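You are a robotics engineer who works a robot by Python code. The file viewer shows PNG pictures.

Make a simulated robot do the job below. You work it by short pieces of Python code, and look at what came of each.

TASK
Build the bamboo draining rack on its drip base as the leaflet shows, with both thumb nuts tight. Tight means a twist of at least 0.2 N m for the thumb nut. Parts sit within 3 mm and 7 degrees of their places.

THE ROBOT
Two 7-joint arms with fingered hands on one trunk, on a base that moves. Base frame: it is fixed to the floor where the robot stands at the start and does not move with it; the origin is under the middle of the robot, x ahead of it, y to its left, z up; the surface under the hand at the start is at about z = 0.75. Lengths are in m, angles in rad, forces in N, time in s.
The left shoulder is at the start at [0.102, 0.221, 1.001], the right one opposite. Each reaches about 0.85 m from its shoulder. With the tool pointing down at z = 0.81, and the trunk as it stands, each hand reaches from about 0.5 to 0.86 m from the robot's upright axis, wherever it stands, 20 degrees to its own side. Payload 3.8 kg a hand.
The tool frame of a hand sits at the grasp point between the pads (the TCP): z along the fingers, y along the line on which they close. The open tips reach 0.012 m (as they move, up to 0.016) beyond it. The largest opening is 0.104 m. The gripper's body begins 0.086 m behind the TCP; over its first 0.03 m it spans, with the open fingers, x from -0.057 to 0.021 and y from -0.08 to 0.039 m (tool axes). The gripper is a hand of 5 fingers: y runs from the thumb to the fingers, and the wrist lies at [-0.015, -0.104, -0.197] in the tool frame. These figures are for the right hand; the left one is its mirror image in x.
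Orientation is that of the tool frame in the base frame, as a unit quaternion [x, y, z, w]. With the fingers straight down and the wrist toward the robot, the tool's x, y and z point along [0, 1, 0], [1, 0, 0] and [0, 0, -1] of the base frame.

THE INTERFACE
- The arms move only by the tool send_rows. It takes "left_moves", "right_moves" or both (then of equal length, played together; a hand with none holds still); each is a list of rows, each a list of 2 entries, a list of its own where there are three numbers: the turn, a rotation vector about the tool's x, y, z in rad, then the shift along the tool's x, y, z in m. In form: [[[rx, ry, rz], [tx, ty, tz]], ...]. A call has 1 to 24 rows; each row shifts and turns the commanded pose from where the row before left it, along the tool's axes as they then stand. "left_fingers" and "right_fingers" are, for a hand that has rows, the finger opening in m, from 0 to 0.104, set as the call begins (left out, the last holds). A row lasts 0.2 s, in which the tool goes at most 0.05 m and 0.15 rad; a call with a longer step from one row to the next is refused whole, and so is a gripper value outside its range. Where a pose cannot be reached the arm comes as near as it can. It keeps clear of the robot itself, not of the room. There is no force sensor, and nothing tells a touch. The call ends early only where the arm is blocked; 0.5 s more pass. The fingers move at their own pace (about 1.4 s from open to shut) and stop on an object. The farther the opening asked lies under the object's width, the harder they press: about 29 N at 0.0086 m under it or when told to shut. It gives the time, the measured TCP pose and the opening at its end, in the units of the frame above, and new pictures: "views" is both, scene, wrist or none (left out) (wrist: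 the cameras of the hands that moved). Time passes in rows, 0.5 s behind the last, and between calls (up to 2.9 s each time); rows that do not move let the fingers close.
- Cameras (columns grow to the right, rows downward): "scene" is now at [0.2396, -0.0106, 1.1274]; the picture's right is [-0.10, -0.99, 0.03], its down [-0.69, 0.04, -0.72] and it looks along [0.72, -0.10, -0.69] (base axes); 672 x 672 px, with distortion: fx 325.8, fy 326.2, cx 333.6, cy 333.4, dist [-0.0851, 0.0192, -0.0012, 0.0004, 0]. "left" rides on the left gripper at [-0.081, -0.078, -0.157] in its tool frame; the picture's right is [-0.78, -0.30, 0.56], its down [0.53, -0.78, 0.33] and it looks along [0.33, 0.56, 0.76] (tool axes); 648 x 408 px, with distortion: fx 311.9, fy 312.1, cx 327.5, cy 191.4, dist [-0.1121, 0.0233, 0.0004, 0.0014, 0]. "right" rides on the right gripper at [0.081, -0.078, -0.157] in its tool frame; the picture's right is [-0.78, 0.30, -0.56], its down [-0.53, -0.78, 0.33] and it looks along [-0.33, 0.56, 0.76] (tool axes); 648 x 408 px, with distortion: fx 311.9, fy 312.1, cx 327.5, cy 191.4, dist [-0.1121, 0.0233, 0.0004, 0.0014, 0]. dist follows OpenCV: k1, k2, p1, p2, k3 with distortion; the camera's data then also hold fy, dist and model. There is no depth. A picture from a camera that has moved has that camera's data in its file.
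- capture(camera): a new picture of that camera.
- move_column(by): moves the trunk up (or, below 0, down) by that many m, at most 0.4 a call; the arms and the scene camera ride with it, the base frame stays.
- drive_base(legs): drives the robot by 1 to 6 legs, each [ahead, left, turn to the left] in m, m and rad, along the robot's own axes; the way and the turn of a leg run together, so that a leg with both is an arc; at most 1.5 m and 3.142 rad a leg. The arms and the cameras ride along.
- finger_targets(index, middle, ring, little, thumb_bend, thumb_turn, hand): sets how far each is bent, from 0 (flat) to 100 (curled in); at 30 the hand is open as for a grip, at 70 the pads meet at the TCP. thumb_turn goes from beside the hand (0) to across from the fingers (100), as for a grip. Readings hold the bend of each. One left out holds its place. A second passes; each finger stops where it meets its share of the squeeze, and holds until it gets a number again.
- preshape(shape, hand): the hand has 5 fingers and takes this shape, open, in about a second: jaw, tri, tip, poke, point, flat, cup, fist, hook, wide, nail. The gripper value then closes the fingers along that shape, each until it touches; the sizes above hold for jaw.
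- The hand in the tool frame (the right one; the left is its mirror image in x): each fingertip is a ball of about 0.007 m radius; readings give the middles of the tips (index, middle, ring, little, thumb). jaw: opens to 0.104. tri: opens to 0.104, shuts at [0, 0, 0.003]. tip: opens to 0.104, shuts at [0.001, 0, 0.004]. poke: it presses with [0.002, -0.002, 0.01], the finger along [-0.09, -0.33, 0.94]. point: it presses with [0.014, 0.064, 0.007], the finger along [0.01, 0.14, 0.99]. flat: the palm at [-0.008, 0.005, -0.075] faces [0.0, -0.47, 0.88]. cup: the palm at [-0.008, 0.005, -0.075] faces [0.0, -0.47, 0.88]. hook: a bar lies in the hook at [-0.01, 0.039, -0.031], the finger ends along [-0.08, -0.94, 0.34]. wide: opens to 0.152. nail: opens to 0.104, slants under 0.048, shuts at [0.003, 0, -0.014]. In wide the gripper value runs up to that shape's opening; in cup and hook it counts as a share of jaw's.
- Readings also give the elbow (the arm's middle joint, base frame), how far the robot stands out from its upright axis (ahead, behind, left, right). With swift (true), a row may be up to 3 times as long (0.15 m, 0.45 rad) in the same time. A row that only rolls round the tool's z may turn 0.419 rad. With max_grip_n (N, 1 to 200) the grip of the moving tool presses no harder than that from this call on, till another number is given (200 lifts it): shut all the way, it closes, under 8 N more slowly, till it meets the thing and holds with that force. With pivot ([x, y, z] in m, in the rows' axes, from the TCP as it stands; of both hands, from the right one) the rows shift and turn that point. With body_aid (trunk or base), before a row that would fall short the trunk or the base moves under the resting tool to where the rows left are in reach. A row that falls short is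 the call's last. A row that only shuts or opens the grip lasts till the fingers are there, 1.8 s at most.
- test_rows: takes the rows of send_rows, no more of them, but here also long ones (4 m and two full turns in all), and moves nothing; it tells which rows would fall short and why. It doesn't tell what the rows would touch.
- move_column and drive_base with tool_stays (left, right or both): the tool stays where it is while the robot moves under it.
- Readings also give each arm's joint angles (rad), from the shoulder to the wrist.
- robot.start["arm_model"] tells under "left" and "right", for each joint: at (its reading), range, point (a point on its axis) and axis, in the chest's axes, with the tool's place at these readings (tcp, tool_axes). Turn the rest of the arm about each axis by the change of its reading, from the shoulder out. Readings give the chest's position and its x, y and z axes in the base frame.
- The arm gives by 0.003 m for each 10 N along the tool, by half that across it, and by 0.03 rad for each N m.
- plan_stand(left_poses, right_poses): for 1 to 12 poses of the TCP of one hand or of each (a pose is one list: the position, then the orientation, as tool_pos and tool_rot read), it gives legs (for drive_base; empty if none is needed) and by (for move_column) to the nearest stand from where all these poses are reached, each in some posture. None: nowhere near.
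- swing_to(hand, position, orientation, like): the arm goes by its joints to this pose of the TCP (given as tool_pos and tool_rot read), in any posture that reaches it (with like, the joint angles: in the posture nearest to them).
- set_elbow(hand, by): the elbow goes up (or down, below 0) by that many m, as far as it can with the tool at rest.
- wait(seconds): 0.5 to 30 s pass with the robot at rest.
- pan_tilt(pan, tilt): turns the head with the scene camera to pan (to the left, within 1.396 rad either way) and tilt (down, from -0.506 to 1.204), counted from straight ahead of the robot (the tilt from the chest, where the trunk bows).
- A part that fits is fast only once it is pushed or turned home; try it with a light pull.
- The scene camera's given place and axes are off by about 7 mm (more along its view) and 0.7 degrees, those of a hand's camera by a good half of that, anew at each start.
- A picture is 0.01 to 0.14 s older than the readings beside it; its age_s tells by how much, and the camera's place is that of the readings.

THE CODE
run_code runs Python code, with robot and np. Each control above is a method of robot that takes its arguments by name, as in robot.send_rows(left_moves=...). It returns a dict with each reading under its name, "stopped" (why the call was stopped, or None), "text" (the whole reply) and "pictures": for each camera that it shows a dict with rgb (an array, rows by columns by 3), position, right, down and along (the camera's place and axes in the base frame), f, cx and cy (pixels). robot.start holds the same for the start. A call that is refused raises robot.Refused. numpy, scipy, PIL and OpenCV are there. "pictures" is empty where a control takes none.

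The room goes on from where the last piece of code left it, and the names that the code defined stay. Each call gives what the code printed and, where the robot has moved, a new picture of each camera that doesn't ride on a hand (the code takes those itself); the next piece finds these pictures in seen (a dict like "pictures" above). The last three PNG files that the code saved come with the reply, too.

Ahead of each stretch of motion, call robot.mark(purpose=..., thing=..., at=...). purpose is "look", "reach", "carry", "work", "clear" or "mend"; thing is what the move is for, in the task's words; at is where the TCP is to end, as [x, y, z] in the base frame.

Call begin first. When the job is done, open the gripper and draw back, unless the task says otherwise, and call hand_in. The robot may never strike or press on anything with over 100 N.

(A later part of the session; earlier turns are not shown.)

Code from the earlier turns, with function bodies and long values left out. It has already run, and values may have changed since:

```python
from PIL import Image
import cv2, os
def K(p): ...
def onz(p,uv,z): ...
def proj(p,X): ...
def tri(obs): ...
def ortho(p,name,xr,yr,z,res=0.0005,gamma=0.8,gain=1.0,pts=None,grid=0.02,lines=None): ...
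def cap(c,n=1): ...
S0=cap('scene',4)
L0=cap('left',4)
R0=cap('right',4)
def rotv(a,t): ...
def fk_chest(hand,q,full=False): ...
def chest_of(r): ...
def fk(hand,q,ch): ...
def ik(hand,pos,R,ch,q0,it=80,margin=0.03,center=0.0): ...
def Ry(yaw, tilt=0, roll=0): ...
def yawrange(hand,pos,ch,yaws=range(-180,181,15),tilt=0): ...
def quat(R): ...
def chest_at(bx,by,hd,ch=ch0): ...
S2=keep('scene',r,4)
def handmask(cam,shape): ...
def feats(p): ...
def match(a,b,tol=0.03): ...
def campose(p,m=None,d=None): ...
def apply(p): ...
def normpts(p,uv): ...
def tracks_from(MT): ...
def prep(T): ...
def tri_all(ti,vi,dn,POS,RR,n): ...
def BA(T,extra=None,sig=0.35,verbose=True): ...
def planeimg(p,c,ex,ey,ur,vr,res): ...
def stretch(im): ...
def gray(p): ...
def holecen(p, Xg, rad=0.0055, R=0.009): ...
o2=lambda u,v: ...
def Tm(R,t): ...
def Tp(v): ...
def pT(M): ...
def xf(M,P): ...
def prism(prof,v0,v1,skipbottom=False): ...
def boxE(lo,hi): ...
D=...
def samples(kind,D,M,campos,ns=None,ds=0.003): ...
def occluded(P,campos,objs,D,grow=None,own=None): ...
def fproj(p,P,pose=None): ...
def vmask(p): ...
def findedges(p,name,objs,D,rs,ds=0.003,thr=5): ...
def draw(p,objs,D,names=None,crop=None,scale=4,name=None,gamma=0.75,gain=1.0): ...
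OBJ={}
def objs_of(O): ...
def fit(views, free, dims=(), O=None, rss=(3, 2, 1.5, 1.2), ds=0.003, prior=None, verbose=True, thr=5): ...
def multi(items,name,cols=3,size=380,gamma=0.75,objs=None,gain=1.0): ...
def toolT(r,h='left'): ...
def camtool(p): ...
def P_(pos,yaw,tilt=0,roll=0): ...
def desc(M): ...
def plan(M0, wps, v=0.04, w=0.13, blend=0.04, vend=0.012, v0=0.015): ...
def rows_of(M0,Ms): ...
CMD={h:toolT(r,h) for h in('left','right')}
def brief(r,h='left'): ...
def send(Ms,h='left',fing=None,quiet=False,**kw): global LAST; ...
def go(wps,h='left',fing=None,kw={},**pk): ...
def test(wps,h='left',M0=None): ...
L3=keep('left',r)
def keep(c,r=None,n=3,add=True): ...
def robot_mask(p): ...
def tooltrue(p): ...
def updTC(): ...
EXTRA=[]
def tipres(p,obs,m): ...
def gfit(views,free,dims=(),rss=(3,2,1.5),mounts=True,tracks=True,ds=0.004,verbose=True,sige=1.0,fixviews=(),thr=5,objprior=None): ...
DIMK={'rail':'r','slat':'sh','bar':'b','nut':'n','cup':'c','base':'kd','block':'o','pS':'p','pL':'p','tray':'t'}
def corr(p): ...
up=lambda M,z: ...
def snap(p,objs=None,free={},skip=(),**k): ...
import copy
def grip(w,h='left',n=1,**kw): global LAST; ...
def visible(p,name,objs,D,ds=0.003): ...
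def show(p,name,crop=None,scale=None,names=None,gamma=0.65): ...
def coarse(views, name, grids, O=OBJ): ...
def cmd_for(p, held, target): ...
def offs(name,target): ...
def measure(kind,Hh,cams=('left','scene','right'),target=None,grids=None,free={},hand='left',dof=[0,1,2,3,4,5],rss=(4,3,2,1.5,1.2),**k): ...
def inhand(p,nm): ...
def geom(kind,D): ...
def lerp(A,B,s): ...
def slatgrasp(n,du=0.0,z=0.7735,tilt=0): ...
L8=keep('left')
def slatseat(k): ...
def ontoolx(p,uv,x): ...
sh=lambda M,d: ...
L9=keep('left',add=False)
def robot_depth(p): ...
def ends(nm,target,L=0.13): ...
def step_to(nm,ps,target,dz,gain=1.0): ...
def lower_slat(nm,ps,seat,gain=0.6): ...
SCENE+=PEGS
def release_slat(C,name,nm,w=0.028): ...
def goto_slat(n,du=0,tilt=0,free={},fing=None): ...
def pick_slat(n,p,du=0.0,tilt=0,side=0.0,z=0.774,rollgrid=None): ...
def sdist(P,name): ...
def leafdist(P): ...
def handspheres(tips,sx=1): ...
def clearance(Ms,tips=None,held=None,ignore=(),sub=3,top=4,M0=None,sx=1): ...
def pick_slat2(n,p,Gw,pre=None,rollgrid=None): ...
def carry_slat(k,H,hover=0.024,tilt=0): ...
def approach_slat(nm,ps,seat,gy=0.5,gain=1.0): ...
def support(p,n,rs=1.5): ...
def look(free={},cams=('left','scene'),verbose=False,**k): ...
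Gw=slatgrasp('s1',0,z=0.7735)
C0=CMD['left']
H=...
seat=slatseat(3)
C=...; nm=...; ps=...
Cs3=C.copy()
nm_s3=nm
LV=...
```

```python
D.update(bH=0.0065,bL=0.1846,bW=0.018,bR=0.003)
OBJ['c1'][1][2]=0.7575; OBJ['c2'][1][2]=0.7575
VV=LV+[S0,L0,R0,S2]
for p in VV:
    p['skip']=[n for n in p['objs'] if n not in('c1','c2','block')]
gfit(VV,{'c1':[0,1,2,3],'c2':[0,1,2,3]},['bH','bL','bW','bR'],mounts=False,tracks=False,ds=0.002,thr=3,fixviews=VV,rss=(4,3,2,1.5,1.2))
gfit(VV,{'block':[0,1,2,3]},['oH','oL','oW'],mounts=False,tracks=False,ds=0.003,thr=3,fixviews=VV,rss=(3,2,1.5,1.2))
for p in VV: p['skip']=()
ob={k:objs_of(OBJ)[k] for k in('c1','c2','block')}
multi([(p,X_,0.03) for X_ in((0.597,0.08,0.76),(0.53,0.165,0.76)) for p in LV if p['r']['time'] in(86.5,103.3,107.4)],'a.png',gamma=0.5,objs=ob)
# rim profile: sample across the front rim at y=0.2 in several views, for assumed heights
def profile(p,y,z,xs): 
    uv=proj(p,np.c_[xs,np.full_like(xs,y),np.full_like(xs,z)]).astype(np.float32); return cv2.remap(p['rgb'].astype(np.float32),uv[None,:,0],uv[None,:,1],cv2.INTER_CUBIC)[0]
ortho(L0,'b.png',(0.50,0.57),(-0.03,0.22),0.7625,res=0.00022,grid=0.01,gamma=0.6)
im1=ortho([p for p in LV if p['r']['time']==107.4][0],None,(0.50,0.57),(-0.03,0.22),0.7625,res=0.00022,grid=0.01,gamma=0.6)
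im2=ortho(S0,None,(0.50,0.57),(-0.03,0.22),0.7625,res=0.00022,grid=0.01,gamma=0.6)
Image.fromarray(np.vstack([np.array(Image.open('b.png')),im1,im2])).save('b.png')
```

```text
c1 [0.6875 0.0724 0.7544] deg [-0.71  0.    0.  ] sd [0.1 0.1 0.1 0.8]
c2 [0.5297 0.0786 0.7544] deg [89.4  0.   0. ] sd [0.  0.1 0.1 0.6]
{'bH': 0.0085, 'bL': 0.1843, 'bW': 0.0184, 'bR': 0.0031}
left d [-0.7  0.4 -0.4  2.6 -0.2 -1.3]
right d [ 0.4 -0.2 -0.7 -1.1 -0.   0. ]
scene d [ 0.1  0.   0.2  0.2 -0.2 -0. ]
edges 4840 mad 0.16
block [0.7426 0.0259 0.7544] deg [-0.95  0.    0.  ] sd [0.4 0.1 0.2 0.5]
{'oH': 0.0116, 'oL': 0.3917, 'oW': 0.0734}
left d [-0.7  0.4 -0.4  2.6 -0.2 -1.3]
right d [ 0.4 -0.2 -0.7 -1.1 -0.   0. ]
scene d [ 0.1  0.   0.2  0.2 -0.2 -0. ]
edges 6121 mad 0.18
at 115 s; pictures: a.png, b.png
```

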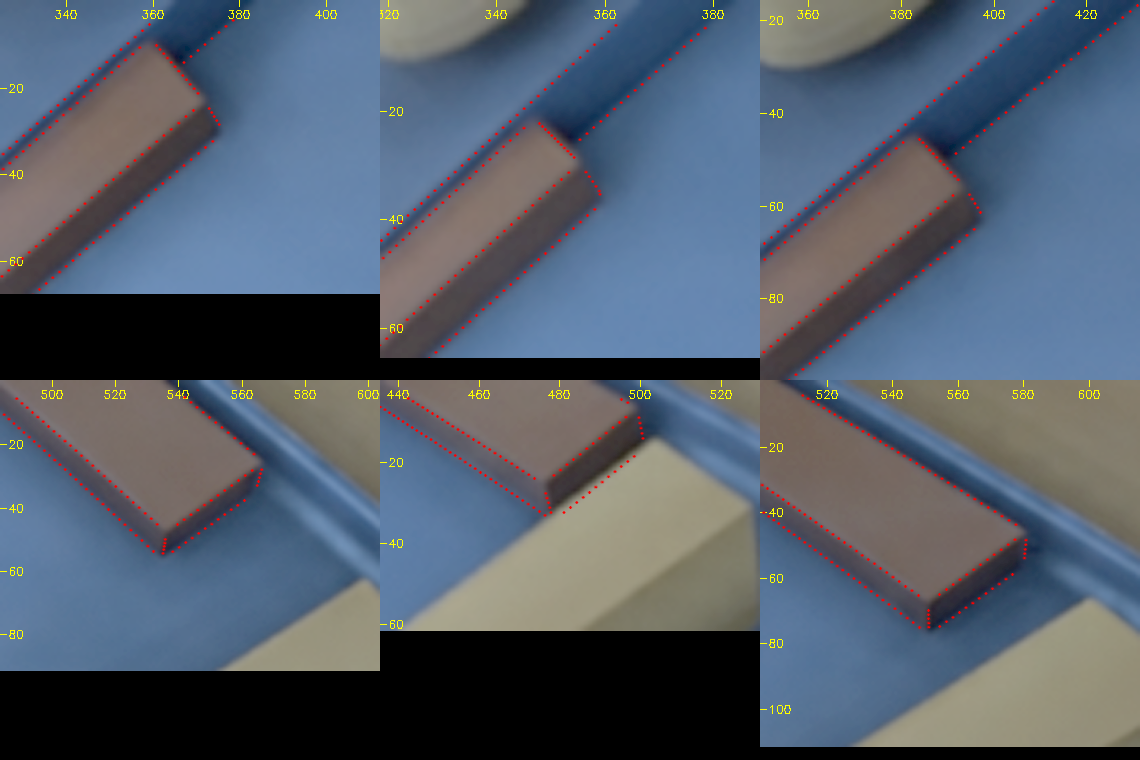

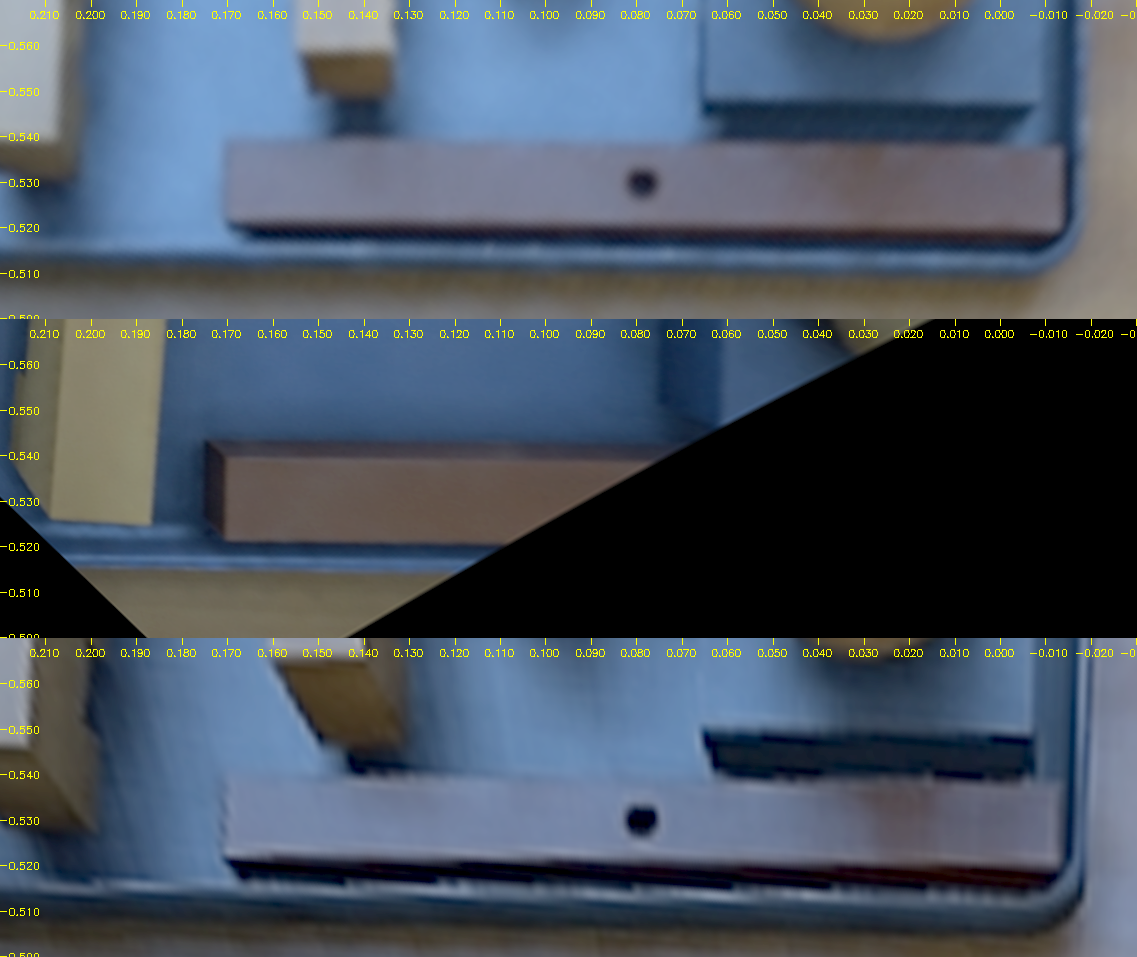

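```python
D.update(bH=0.0083,bL=0.184,bW=0.018,bR=0.0031)
release_slat(Cs3,'S3',nm_s3,0.027)
b=OBJ['c1'][1]; yc=np.degrees(b[3])-90
ZBAR=0.7544+0.0083
Gp=P_((b[0],b[1]+0.001+0.0205,ZBAR+0.0112),yc)
robot.mark(purpose='reach',thing='clamp bar',at=Gp[:3,3].tolist()); C0=CMD['left']
Ms=plan(C0,[up(C0,0.07),P_((0.72,-0.10,0.915),-35),P_((0.69,0.075,0.915),-85),up(Gp,0.075),up(Gp,0.022)],blend=0.035,v0=0.01,vend=0.005)
clearance(Ms[2:]+[Gp])
r=send(Ms); print(r['left_fingertips'])
ps=look({'c1':[0,1,3],'S3':[0,1,2,3,4,5],'S2':[0,1,2,3,4,5]},cams=('left','scene','right')); offs('S3',slatseat(3)); offs('S2',slatseat(2))
show(ps[0],'a.png')
print(robot.test_rows(left_moves=rows_of(CMD['left'],[P_((0.6,0.17,0.85),-135),P_((0.55,0.14,0.80),-180),P_((0.55,0.14,0.773),-180),P_((0.55,0.22,0.773),-180),P_((0.575,0.22,0.773),-180),P_((0.555,0.16,0.765),-180)]))['text'])
print(robot.test_rows(left_moves=rows_of(CMD['left'],[P_((0.62,0.17,0.85),-45),P_((0.56,0.16,0.80),0),P_((0.56,0.16,0.765),0),P_((0.51,0.14,0.773),0)]))['text'])
```

```text
["left joints allow a turn about the tool's z of: [2.443, -1.571]"]
t 117.0 stopped None | p [ 0.7563 -0.2373  0.7899] yaw -0.48 pitch -1.30 roll -0.64 | dev mm [ 0.  -1.4  0.8] rot mrad [-1.5 -1.9 -2.5] | w 0.0259 elbow [0.5702, 0.0986, 1.0004] q [1.265, 0.457, -1.367, 1.613, 0.487, -1.457, 1.443]
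[[-0.0082, 0.0187, 0.0034], [0.0078, 0.0216, 0.0044], [0.0248, -0.0053, -0.0569], [0.0373, -0.008, -0.064], [-0.0003, -0.0222, 0.0037]]
  clearance mm [(-0.4, 'c1', 'f1', 1.0), (2.2, 'block', 'f1', 1.0), (31.5, 'p2', 'f1', 0.98), (33.6, 'p1', 'f1', 0.98)]
["left joints allow a turn about the tool's z of: [2.269, -0.698]"]
t 121.3 stopped None | p [0.6884 0.0929 0.7981] yaw -90.69 pitch 0.35 roll 0.23 | dev mm [ 0.9 -1.   2.2] rot mrad [ 6.  -4.   0.4] | w 0.0262 elbow [0.4267, 0.3364, 1.0986] q [1.038, 1.515, -1.194, 1.773, 2.117, -0.993, -1.311]
[[-0.0082, 0.0187, 0.0034], [0.0078, 0.0216, 0.0044], [0.0245, -0.0071, -0.055], [0.0359, -0.0088, -0.0617], [-0.0003, -0.0222, 0.0037]]
  tool true p [0.6882 0.0942 0.7981] yaw -90.56 pitch 0.30 roll 0.31
   c1 [0.6874 0.0725 0.7544] [-0.67  0.    0.  ] support [(0.94, 197), (0.94, 53), (0, 0)]
   S3 [ 0.7566 -0.237   0.772 ] [88.85 -0.09 -1.35] support [(0.99, 488), (0.96, 586), (0.95, 423)]
   S2 [ 0.7082 -0.2358  0.772 ] [88.75  0.03 -0.58] support [(0.97, 399), (0.99, 577), (0.96, 390)]
  off (u,v,w) mm [-0.28 -0.54 -0.24] yaw,pitch,roll deg [ 0.19 -0.09 -1.35]
  off (u,v,w) mm [-0.15 -0.06 -0.23] yaw,pitch,roll deg [ 0.09  0.03 -0.58]
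every row is in reach
left fingertips at the last pose, as now bent (base frame): [[0.535, 0.169, 0.762], [0.534, 0.152, 0.762], [0.562, 0.135, 0.821], [0.564, 0.124, 0.828], [0.577, 0.16, 0.763]]
left hand would fall short: row 2, 3, 4 (row 2: joint 4 at its end (1 is at the shoulder); short by 0.03 m and 0.297 rad; the last pose is in reach with the trunk moved by 0.1 m; with body_aid the robot looks for a place from which the rows are in reach)
left fingertips at the last pose, as now bent (base frame): [[0.53, 0.131, 0.77], [0.531, 0.148, 0.77], [0.503, 0.165, 0.829], [0.501, 0.176, 0.836], [0.488, 0.14, 0.771]]
at 121 s; pictures: scene, a.png
```

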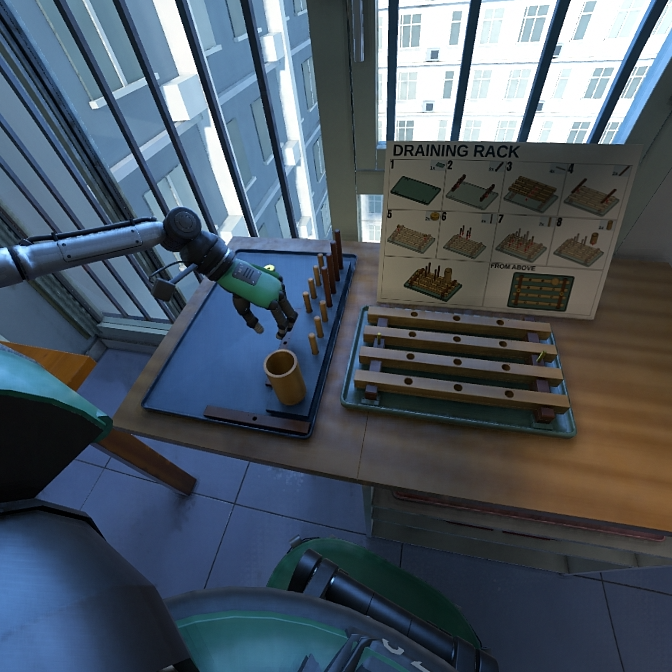

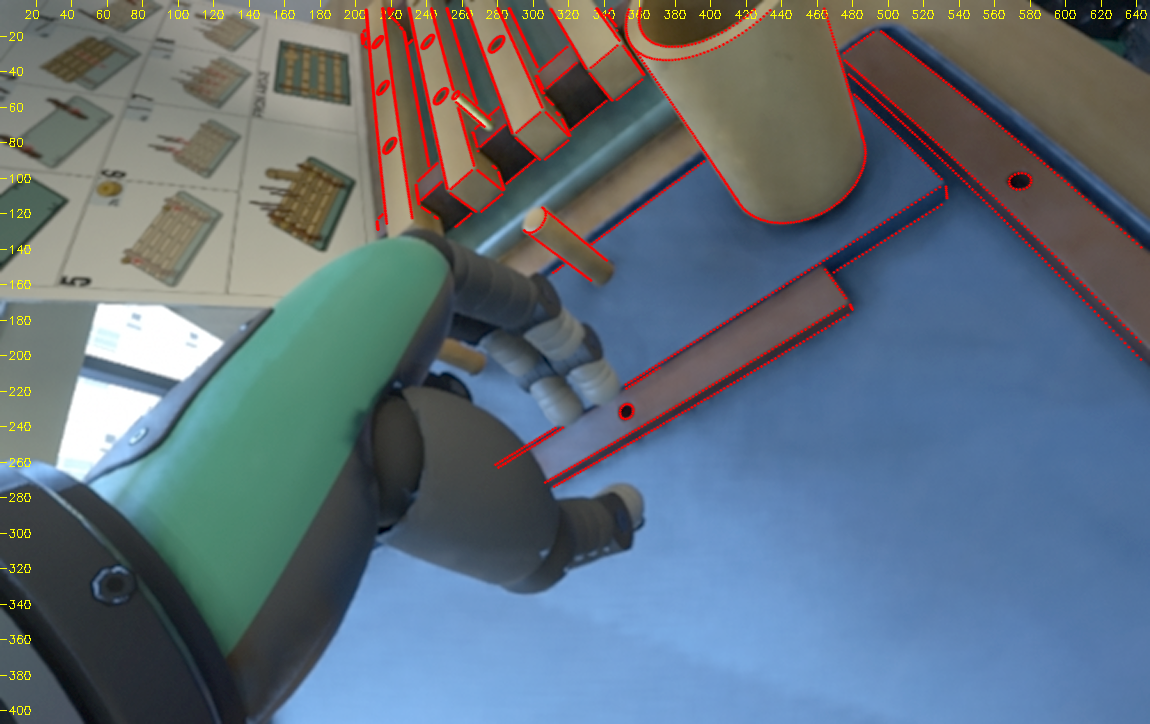

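```python
cf=corr(ps[0]); Gp=cf(P_((b[0],b[1]+0.001+0.0205,0.7708),yc))
robot.mark(purpose='work',thing='clamp bar',at=sh(Gp,[0,0.033,0])[:3,3].tolist())
Ms=plan(CMD['left'],[Gp],v=0.012,vend=0.003,v0=0.006)+[sh(Gp,[0,y,0]) for y in(0.002,0.008,0.016,0.024,0.030,0.033)]
r=send(Ms); print(r['left_fingertips'])
ps=[keep(c,add=False) for c in('left','scene')]
OBJ['c1o']=copy.deepcopy(OBJ['c1']); OBJ['c1'][1][1]+=0.02
for p in ps: p['objs']=list(SCENE)
coarse(ps,'c1',{0:np.arange(-.004,.0041,.002),1:np.arange(-.02,.0151,.001),3:np.radians(np.arange(-6,6.1,1))})
ps=look({'c1':[0,1,3]})
show(ps[0],'a.png',crop=(260,60,648,400))
```

```text
["left joints allow a turn about the tool's z of: [2.094, -0.698]"]
t 123.6 stopped None | p [0.6866 0.1224 0.7747] yaw -90.68 pitch -1.03 roll -0.34 | dev mm [-0.2 -4.3  6.1] rot mrad [-12.8   0.7   3. ] | w 0.0266 elbow [0.4224, 0.341, 1.0978] q [0.974, 1.525, -1.208, 1.684, 2.217, -0.988, -1.471]
[[-0.0092, 0.0216, 0.004], [0.0078, 0.0216, 0.0044], [0.0245, -0.0071, -0.055], [0.0359, -0.0088, -0.0617], [-0.0003, -0.0222, 0.0037]]
  tool true p [0.6869 0.1234 0.7743] yaw -90.54 pitch -1.12 roll -0.21
   c1 [0.6875 0.0953 0.7544] [-0.8  0.   0. ] support [(0.84, 198), (0.98, 215)]
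at 124 s; pictures: scene, a.png
```

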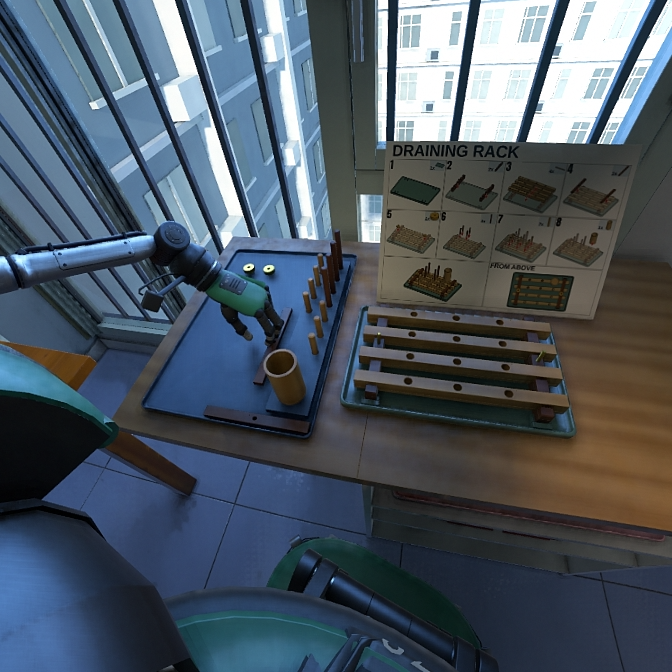

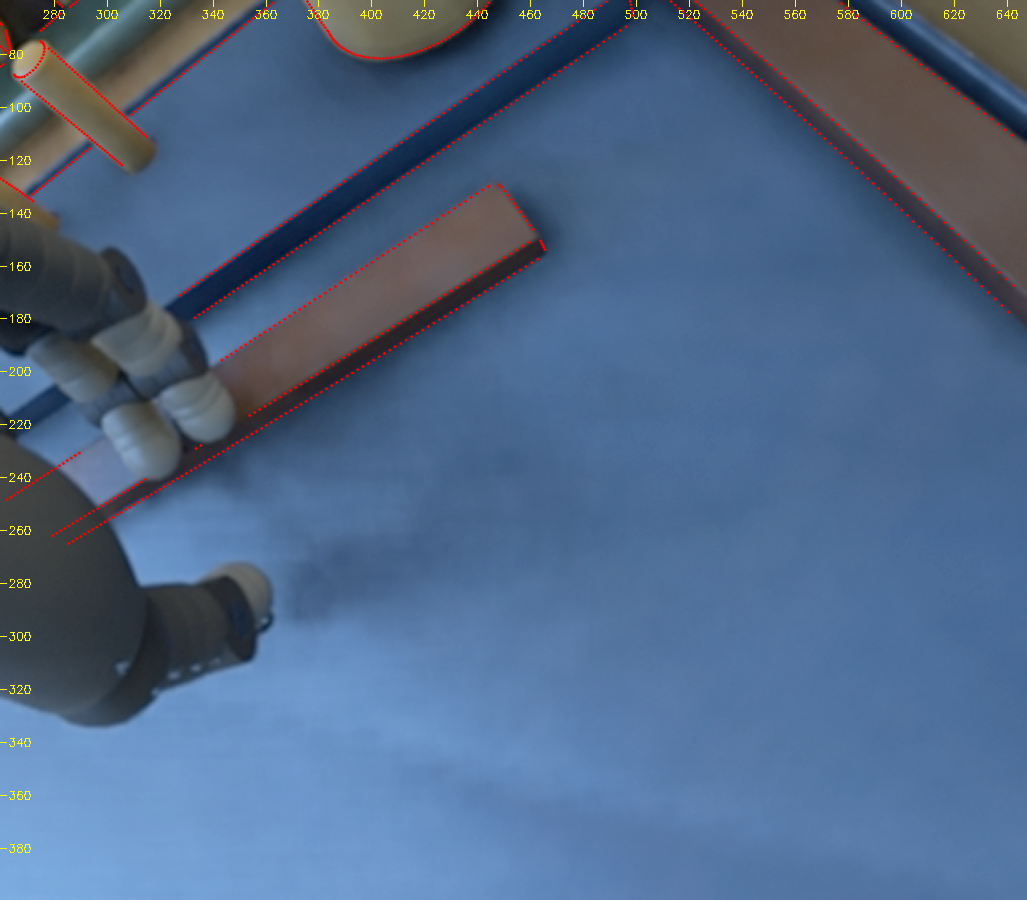

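```python
C0=CMD['left']
robot.mark(purpose='reach',thing='clamp bar',at=[0.6875,0.101,0.766])
r=send([sh(C0,[0,0.003,0.0012]),sh(C0,[0,0.004,0.003]),sh(C0,[0,0.002,0.008]),sh(C0,[0,-0.005,0.011]),sh(C0,[0,-0.016,0.0115]),sh(C0,[0,-0.024,0.010]),sh(C0,[0,-0.026,0.0085])],fing=None)
ps=[keep(c,add=False) for c in('left','scene')]
for p in ps: p['objs']=list(SCENE)
coarse(ps,'c1',{0:np.arange(-.002,.0021,.002),1:np.arange(-.002,.0121,.001),3:np.radians(np.arange(-4,4.1,1))})
ps=look({'c1':[0,1,3]}); print(r['left_fingertips'])
show(ps[0],'a.png',crop=(260,60,648,400))
```

```text
["left joints allow a turn about the tool's z of: [2.269, -0.698]"]
t 125.3 stopped None | p [0.6874 0.1012 0.7775] yaw -90.80 pitch -0.23 roll -0.23 | dev mm [0.6 0.5 0.4] rot mrad [ 1.2 -1.5  1. ] | w 0.0247 elbow [0.4268, 0.3365, 1.0971] q [0.984, 1.503, -1.189, 1.735, 2.145, -0.972, -1.372]
  tool true p [0.6868 0.1012 0.7794] yaw -90.65 pitch -0.22 roll -0.14
   c1 [0.6874 0.1024 0.7544] [-3.61  0.    0.  ] support [(0.96, 186), (0.96, 147)]
[[-0.0094, 0.02, 0.0046], [0.0092, 0.0199, 0.0048], [0.0245, -0.0071, -0.055], [0.0359, -0.0088, -0.0617], [-0.0003, -0.0222, 0.0037]]
at 125 s; pictures: scene, a.png
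```

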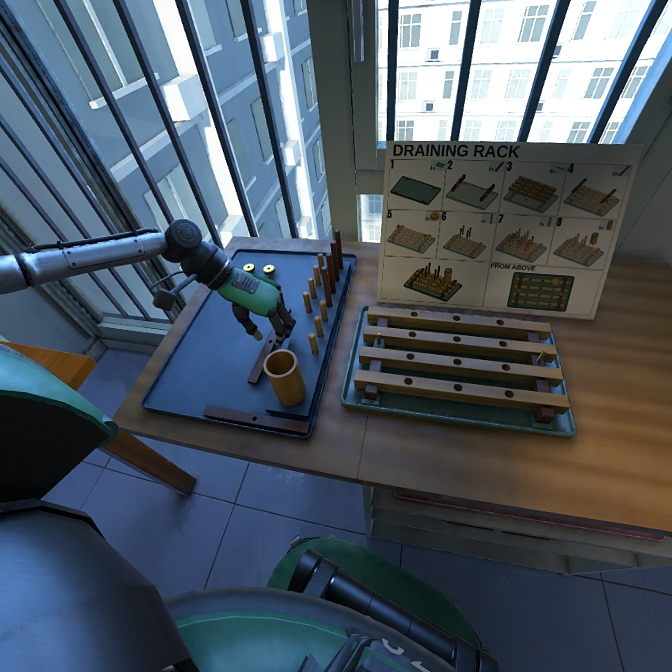

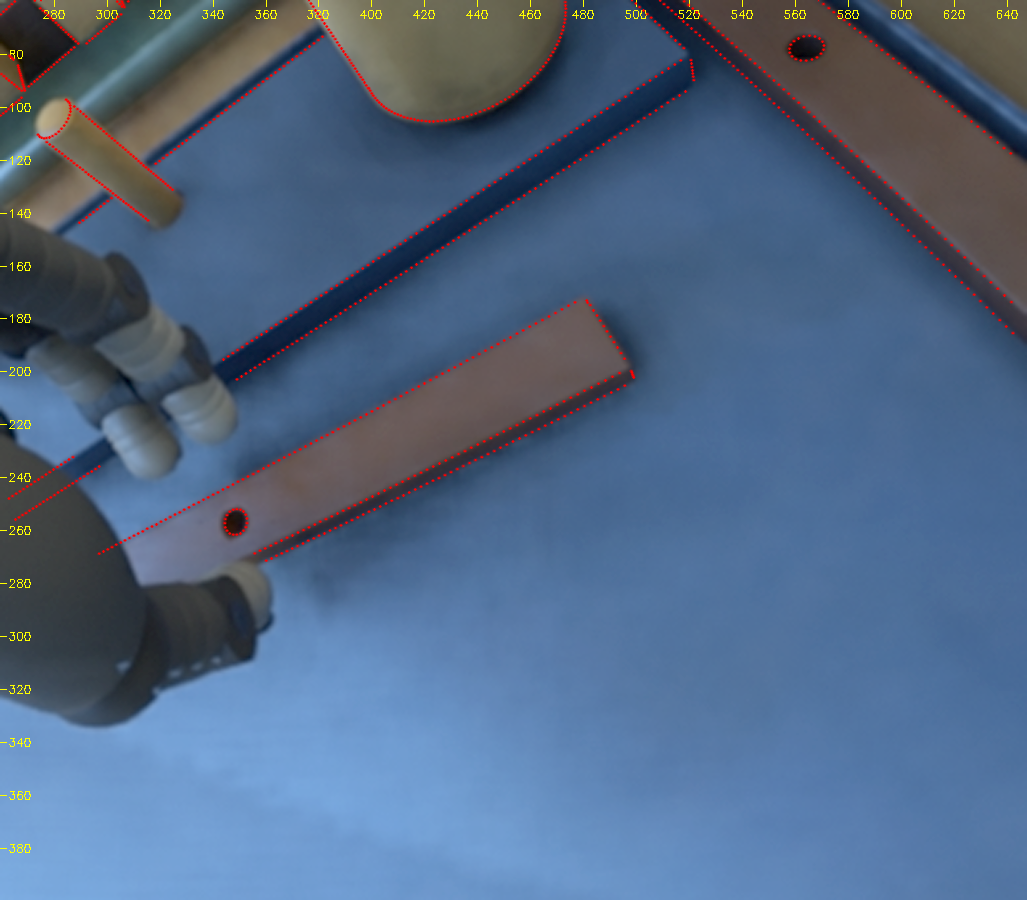

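```python
def pick_bar(n,p,yawoff=-90,z=0.7652,force=8):
    b=OBJ[n][1]; Gw=P_((b[0],b[1],z),np.degrees(b[3])+yawoff,2.0); G=corr(p)(Gw); clearance([Gw],top=2)
    go(G,v=0.006,w=0.04,vend=0.003,v0=0.004); grip(0.0,max_grip_n=force); SCENE.remove(n)
    Hg=np.linalg.inv(up(Gw,0.001))@Tp(b)
    nm,ps=measure('bar',Hg,cams=('left','scene'),target=Tp(b),grids={0:np.arange(-.003,.0031,.001),1:np.arange(-.003,.0031,.001),2:[-.001,0,.001],3:np.radians(np.arange(-4,4.1,1))},verbose=False,objprior=[0.003]*3+[0.05]*3)
    print('  support',support(ps[0],nm))
    return nm,ps,np.linalg.inv(tooltrue(ps[0]))@Tp(OBJ[nm][1])
nm,ps,H=pick_bar('c1',ps[0])
show(ps[0],'a.png',crop=(280,130,540,320))
```

```text
clearance mm [(2.4, 'block', 'f1', 0.0), (3.9, 'c1', 'f1', 0.0)]
["left joints allow a turn about the tool's z of: [2.094, -0.698]"]
t 126.4 stopped None | p [0.6866 0.1013 0.767 ] yaw -93.90 pitch -1.83 roll 0.06 | dev mm [-0.8 -0.6  4. ] rot mrad [ 4.2 -4.3 -1.4] | w 0.0251 elbow [0.4343, 0.3353, 1.0878] q [0.963, 1.471, -1.192, 1.682, 2.187, -0.991, -1.478]
t 127.5 stopped None | p [0.6879 0.1015 0.767 ] yaw -93.90 pitch -1.71 roll 0.17 | dev mm [ 0.5 -0.4  4. ] rot mrad [ 6.1 -6.4 -1.4] | w 0.0119 elbow [0.4343, 0.3353, 1.0878] q [0.963, 1.471, -1.192, 1.684, 2.185, -0.991, -1.478]
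[[-0.0091, 0.012, 0.0038], [0.0085, 0.0117, 0.0043], [0.0249, -0.0064, -0.0571], [0.0361, -0.0079, -0.0639], [0.0, -0.0173, 0.0031]]
  tool true p [0.6873 0.1022 0.7677] yaw -93.77 pitch -1.65 roll 0.33 | in hand [   0.3   -2.8   12.3    1.1   -0.3 -178. ]
  off (u,v,w) mm [0.37 2.21 0.9 ] yaw,pitch,roll deg [-1.31 -0.11  0.41]
  support (0.94, 161)
at 127 s; pictures: scene, a.png
```

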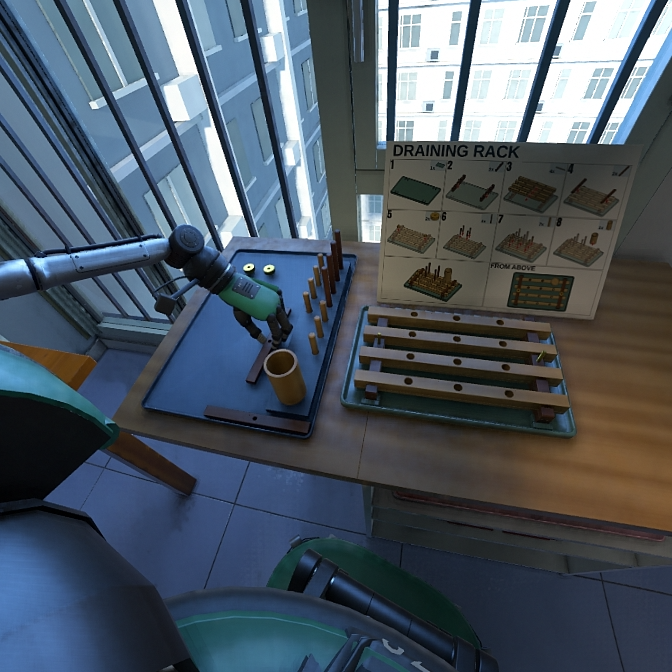

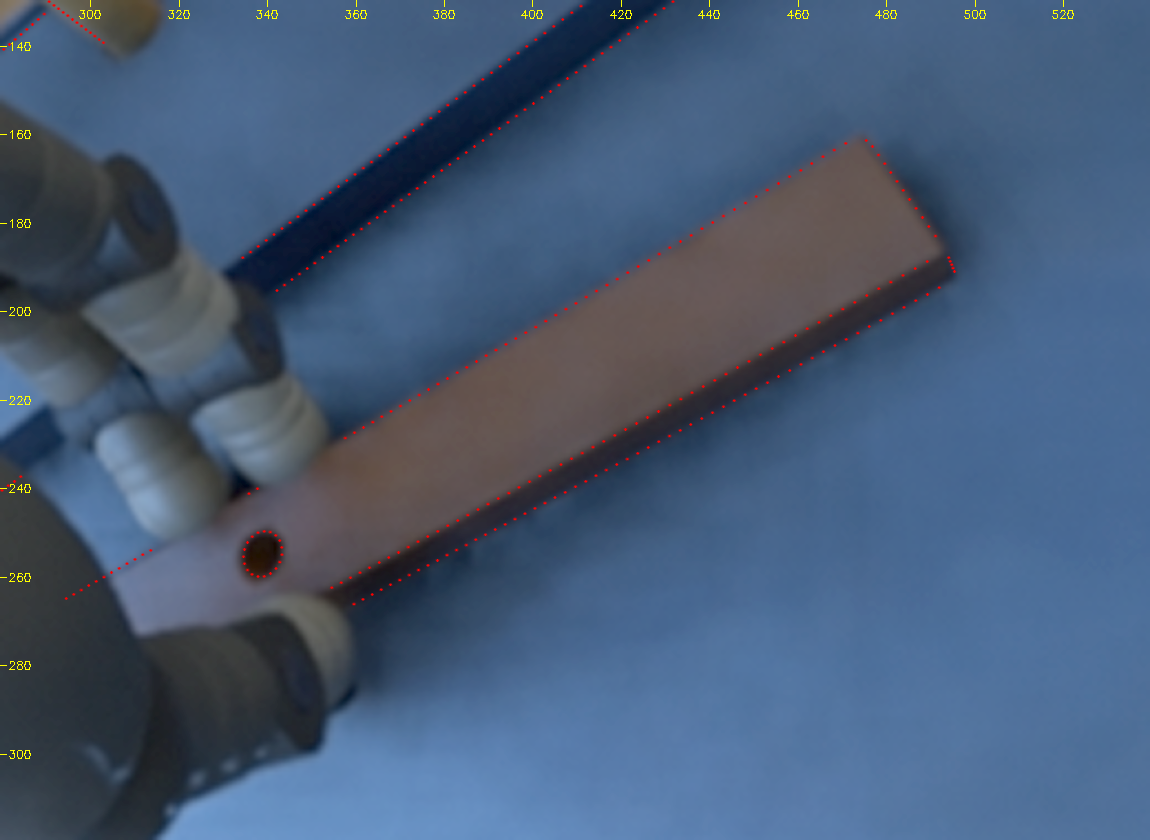

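```python
def barseat(rail):
    M=Tp(OBJ[rail][1]); return M@Tp([0,0,0.036,0])
Gt=barseat('RR')@np.linalg.inv(H); robot.mark(purpose='carry',thing='clamp bar',at=Gt[:3,3].tolist())
C0=CMD['left']
r=send([up(C0,0.003),up(C0,0.007),up(C0,0.012),up(C0,0.015)]); print(r['left_fingertips'])
nm,ps=measure('bar',H,cams=('left','scene'),grids={2:np.arange(-.004,.0021,.001),3:np.radians(np.arange(-3,3.1,1)),4:np.radians(np.arange(-4,4.1,1)),5:np.radians([-10,-5,0,5,10])},verbose=False,objprior=[0.003]*3+[0.05]*3)
print(OBJ[nm][1],support(ps[0],nm))
show(ps[0],'a.png',crop=(280,130,540,320))
```

```text
["left joints allow a turn about the tool's z of: [2.094, -0.698]"]
t 128.8 stopped None | p [0.6876 0.102  0.7808] yaw -93.90 pitch -1.95 roll 0.07 | dev mm [0.2 0.1 2.8] rot mrad [ 2.2 -4.3 -1.4] | w 0.0111 elbow [0.4284, 0.336, 1.0941] q [0.976, 1.489, -1.175, 1.703, 2.189, -1.012, -1.457]
[[-0.0091, 0.012, 0.0038], [0.0093, 0.0117, 0.0049], [0.0248, -0.0054, -0.065], [0.0375, -0.0063, -0.0702], [0.0, -0.0173, 0.0031]]
  tool true p [0.6876 0.1009 0.7804] yaw -93.84 pitch -1.90 roll 0.25 | in hand [   0.6   -3.    12.1    0.5    0.3 -176. ]
[ 0.6884  0.1034  0.7682 -0.0746 -0.0091  0.037 ] (0.88, 161)
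at 129 s; pictures: scene, a.png
```

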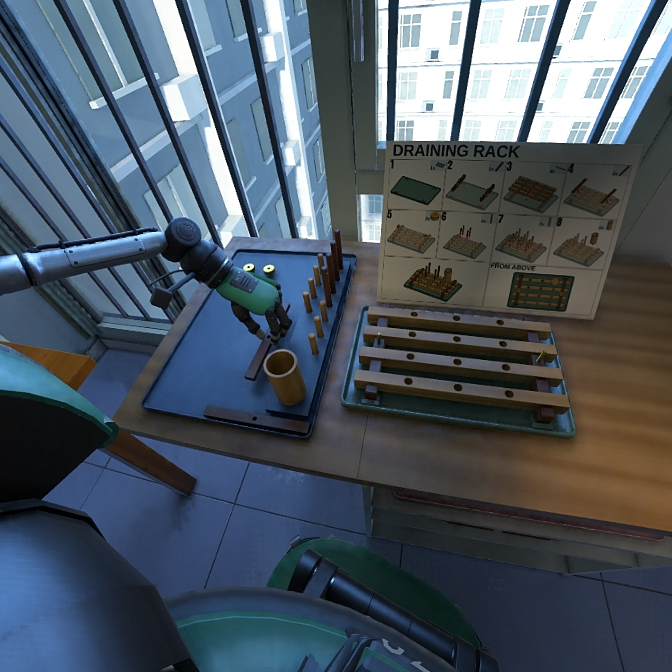

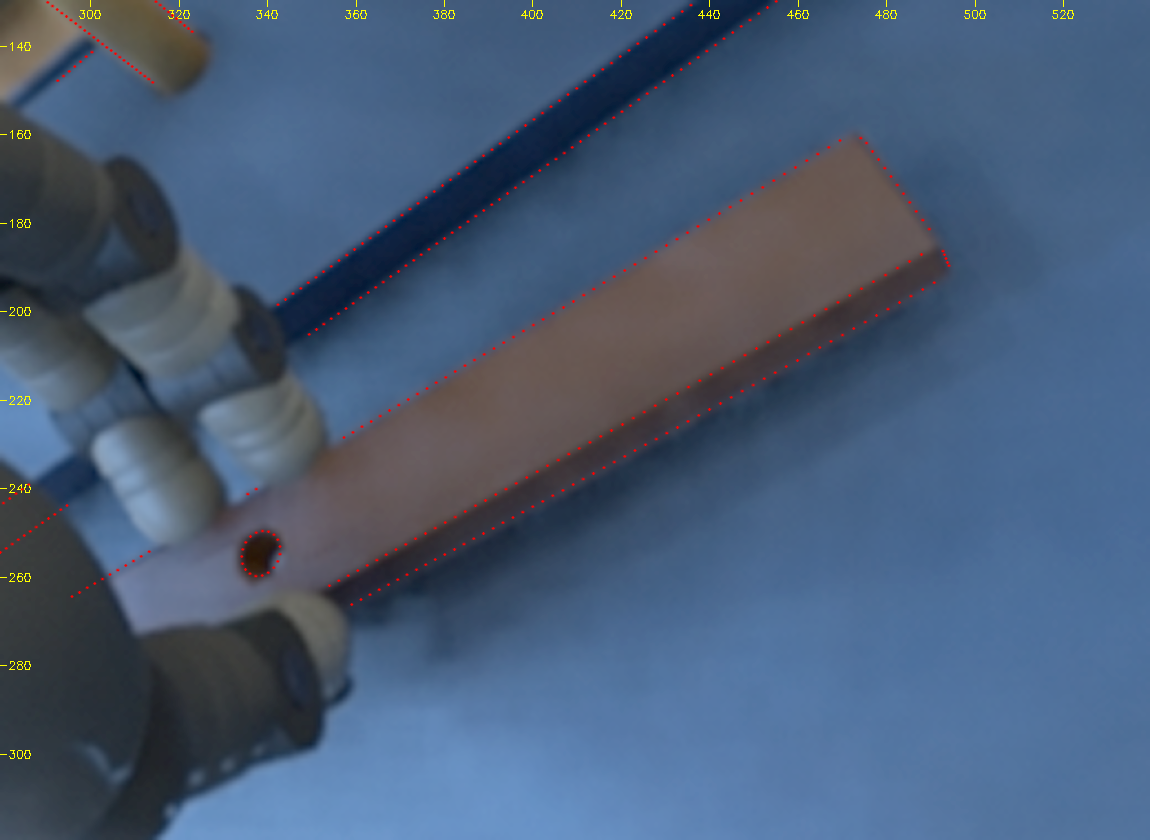

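```python
H=np.linalg.inv(tooltrue(ps[0]))@Tp(OBJ[nm][1]); seat=barseat('RR'); Gt=seat@np.linalg.inv(H); print(desc(Gt)); C0=CMD['left']
Ms=plan(C0,[up(C0,0.09),P_((0.685,0.04,0.912),-92,2),P_((0.683,-0.15,0.905),-91,3),Tm(Gt[:3,:3],Gt[:3,3]+[0,0.025,0.08]),up(Gt,0.028)],v0=0.008,vend=0.004,blend=0.03,v=0.036)
cl=clearance(Ms[1:],held=('bar',H))
if cl[0][0]>3:
    r=send(Ms); print(r['left_fingertips'])
    nm,ps=measure('bar',H,cams=('left','scene','right'),target=seat,grids={0:[-.002,0,.002],1:[-.002,0,.002],2:np.arange(-.002,.0021,.002),3:np.radians(np.arange(-3,3.1,1)),4:np.radians(np.arange(-3,3.1,1.5))},verbose=False,objprior=[0.003]*3+[0.05]*3)
    print(support(ps[0],nm)); show(ps[0],'a.png',crop=(260,100,560,340)); show(ps[1],'b.png',crop=(490,290,610,440)); show(ps[2],'c.png',crop=(60,110,190,270))
```

```text
p [ 0.6805 -0.3673  0.8085] yaw -90.99 pitch -4.02 roll -0.29
  clearance mm [(9.6, 'RR', 'held', 1.0), (27.0, 'cup', 'held', 0.15), (28.1, 'S0', 'held', 1.0), (28.1, 'S1', 'held', 1.0)]
["left joints allow a turn about the tool's z of: [1.047, -2.618]"]
t 133.3 stopped None | p [ 0.6812 -0.3661  0.8372] yaw -91.02 pitch -3.90 roll -0.31 | dev mm [0.7 1.2 0.7] rot mrad [ 2.1  0.3 -0.6] | w 0.0111 elbow [0.5784, 0.0567, 1.0259] q [1.379, 0.323, -1.332, 1.358, 1.463, -0.935, -0.384]
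[[-0.0091, 0.011, 0.0045], [0.0093, 0.0117, 0.0049], [0.0255, -0.0049, -0.0647], [0.0375, -0.0063, -0.0702], [0.0, -0.0173, 0.0031]]
  tool true p [ 0.6806 -0.3673  0.8377] yaw -91.18 pitch -3.82 roll -0.29 | in hand [   0.8   -3.7   11.7    1.3    0.3 -175.6]
  off (u,v,w) mm [ 0.37  0.8  29.57] yaw,pitch,roll deg [-1.03 -0.13  0.54]
(0.77, 160)
at 133 s; pictures: scene, a.png, b.png, c.png
```

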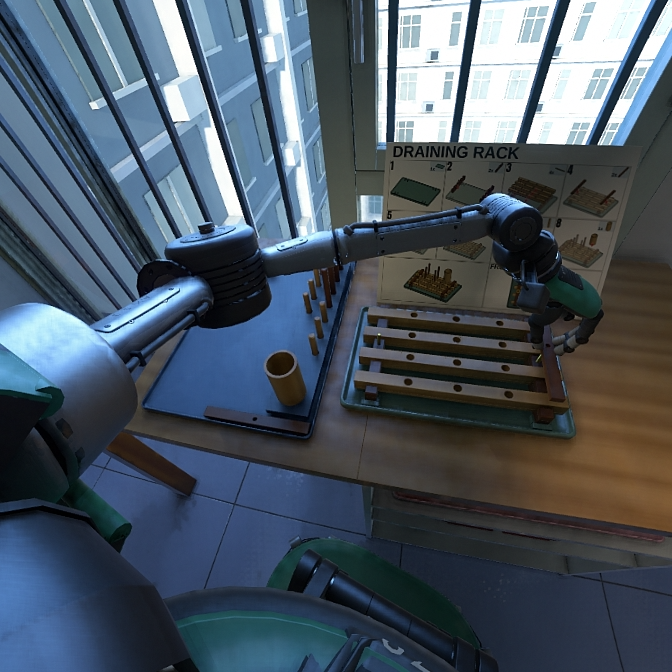

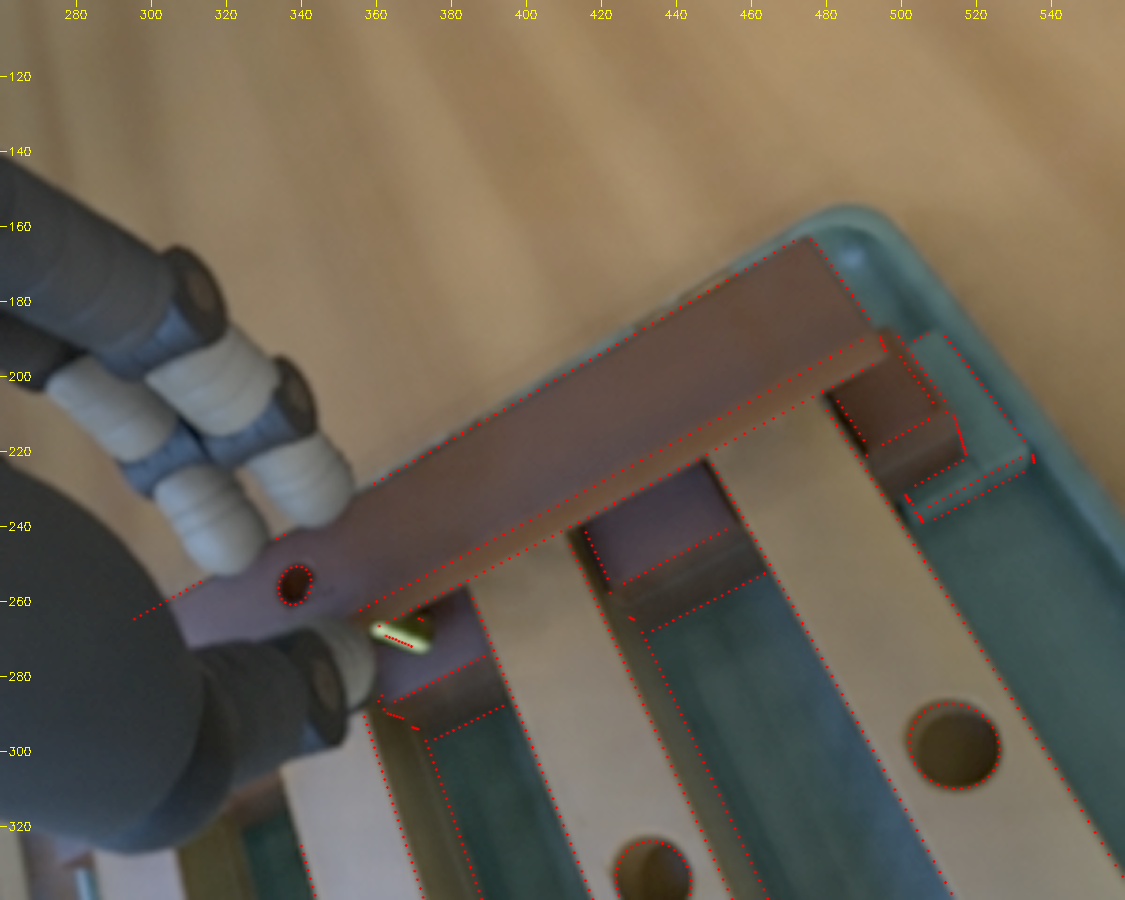

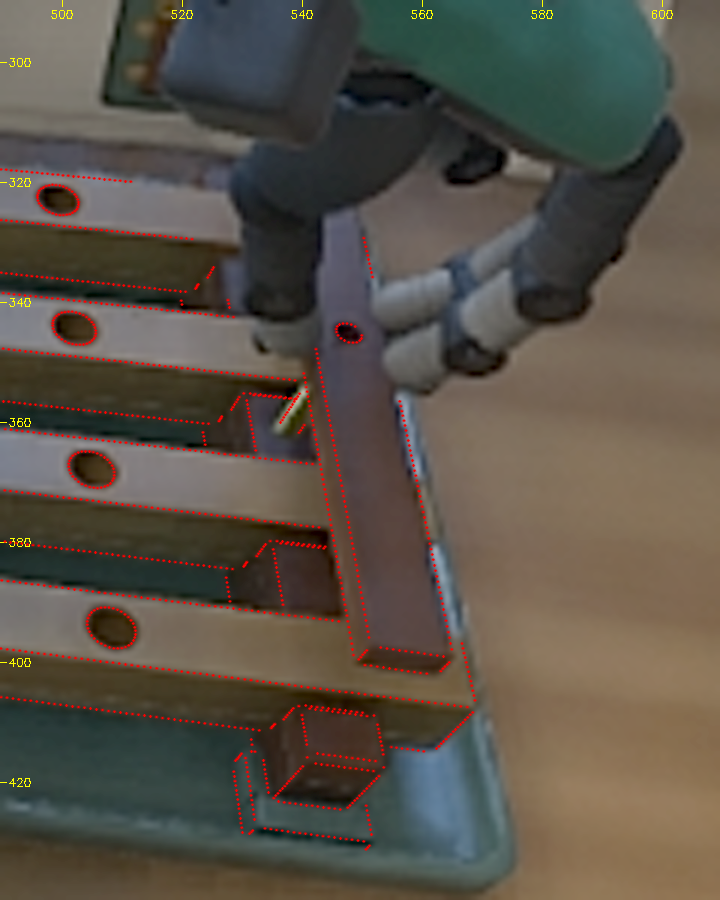

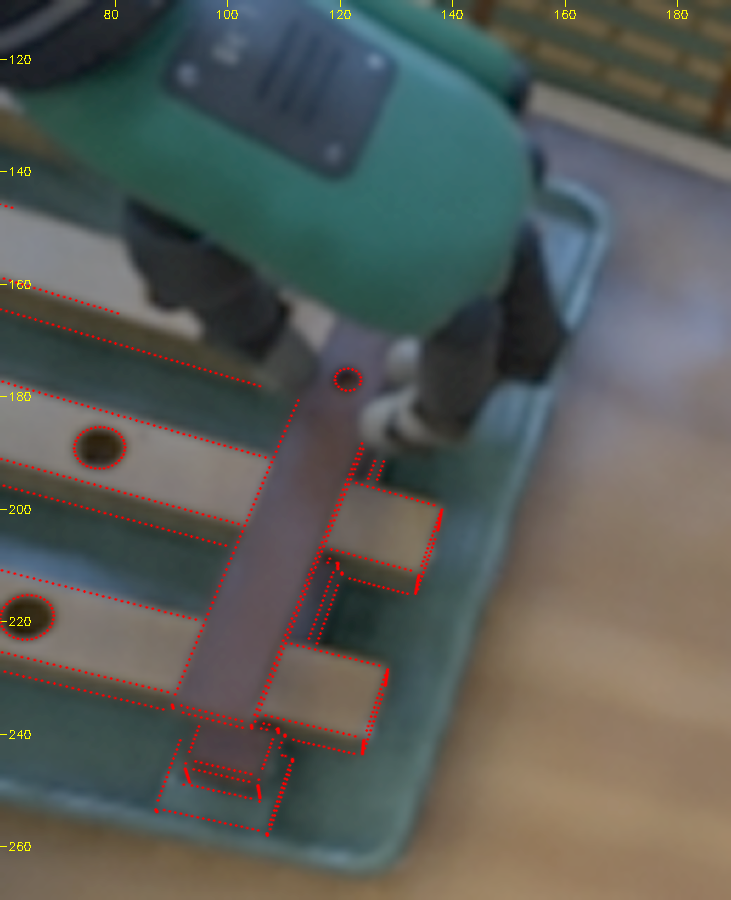

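```python
_geom3=geom
def geom(kind,D):
    if kind=='stud':
        return [('S',(0,0,-0.024),(0,0,-0.002),D['uR']),('C',(0,0,0),D['uR']*0.92)],[],[((0,0),D['uR'],-0.026,-0.0005)]
    E,B,C=_geom3(kind,D)
    if kind=='rail' and D.get('nostud',0): E=E[:-2]; C=[]
    return E,B,C
DIMK['stud']='u'; D['uR']=0.0028; D['nostud']=1
for n,rl in(('uR_','RR'),('uL_','RL')): OBJ[n]=['stud',np.r_[xf(Tp(OBJ[rl][1]),[0,0,0.0567]),0,0,0]]; SCENE.append(n)
VV=[p for p in EXTRA if p['r']['time']>=75 and p['r']['time']!=103.3]
for p in VV: p['objs']=p['objs']+['uR_','uL_']; p['skip']=[n for n in p['objs'] if n not in('uR_','uL_')]
gfit(VV,{'uR_':[0,1,2],'uL_':[0,1,2]},['uR'],mounts=False,tracks=False,ds=0.002,thr=3,fixviews=VV,rss=(2,1.5,1.2))
for p in VV: p['skip']=()
print(OBJ['RR'][1],OBJ['RL'][1])
ob={k:objs_of(OBJ)[k] for k in('uR_','uL_')}
multi([(p,OBJ['uR_'][1][:3]-[0,0,0.008],0.02) for p in VV if p['cam']=='left' and p['r']['time'] in(75.4,77.7,91.3,93.8,133.3)]+[(ps[1],OBJ['uR_'][1][:3],0.02)],'a.png',gamma=0.6,objs=ob)
```

```text
uR_ [ 0.6813 -0.3651  0.8164] deg [0. 0. 0.] sd [0.1 0.1 0.3]
uL_ [ 0.6874 -0.1053  0.817 ] deg [0. 0. 0.] sd [0.1 0.1 0.2]
{'uR': 0.0027}
left d [-0.9  0.3 -0.3  0.1 -0.8  2.8]
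scene d [ 0.  -0.1  0.   0.5 -0.1 -0.9]
right d [ 0.3 -0.5  0.2  1.2  1.2  1.6]
edges 2334 mad 0.29
[ 0.6811 -0.3652  0.7602 -0.0252  0.      0.    ] [ 0.6872 -0.105   0.7602 -0.02    0.      0.    ]
at 133 s; pictures: a.png
```

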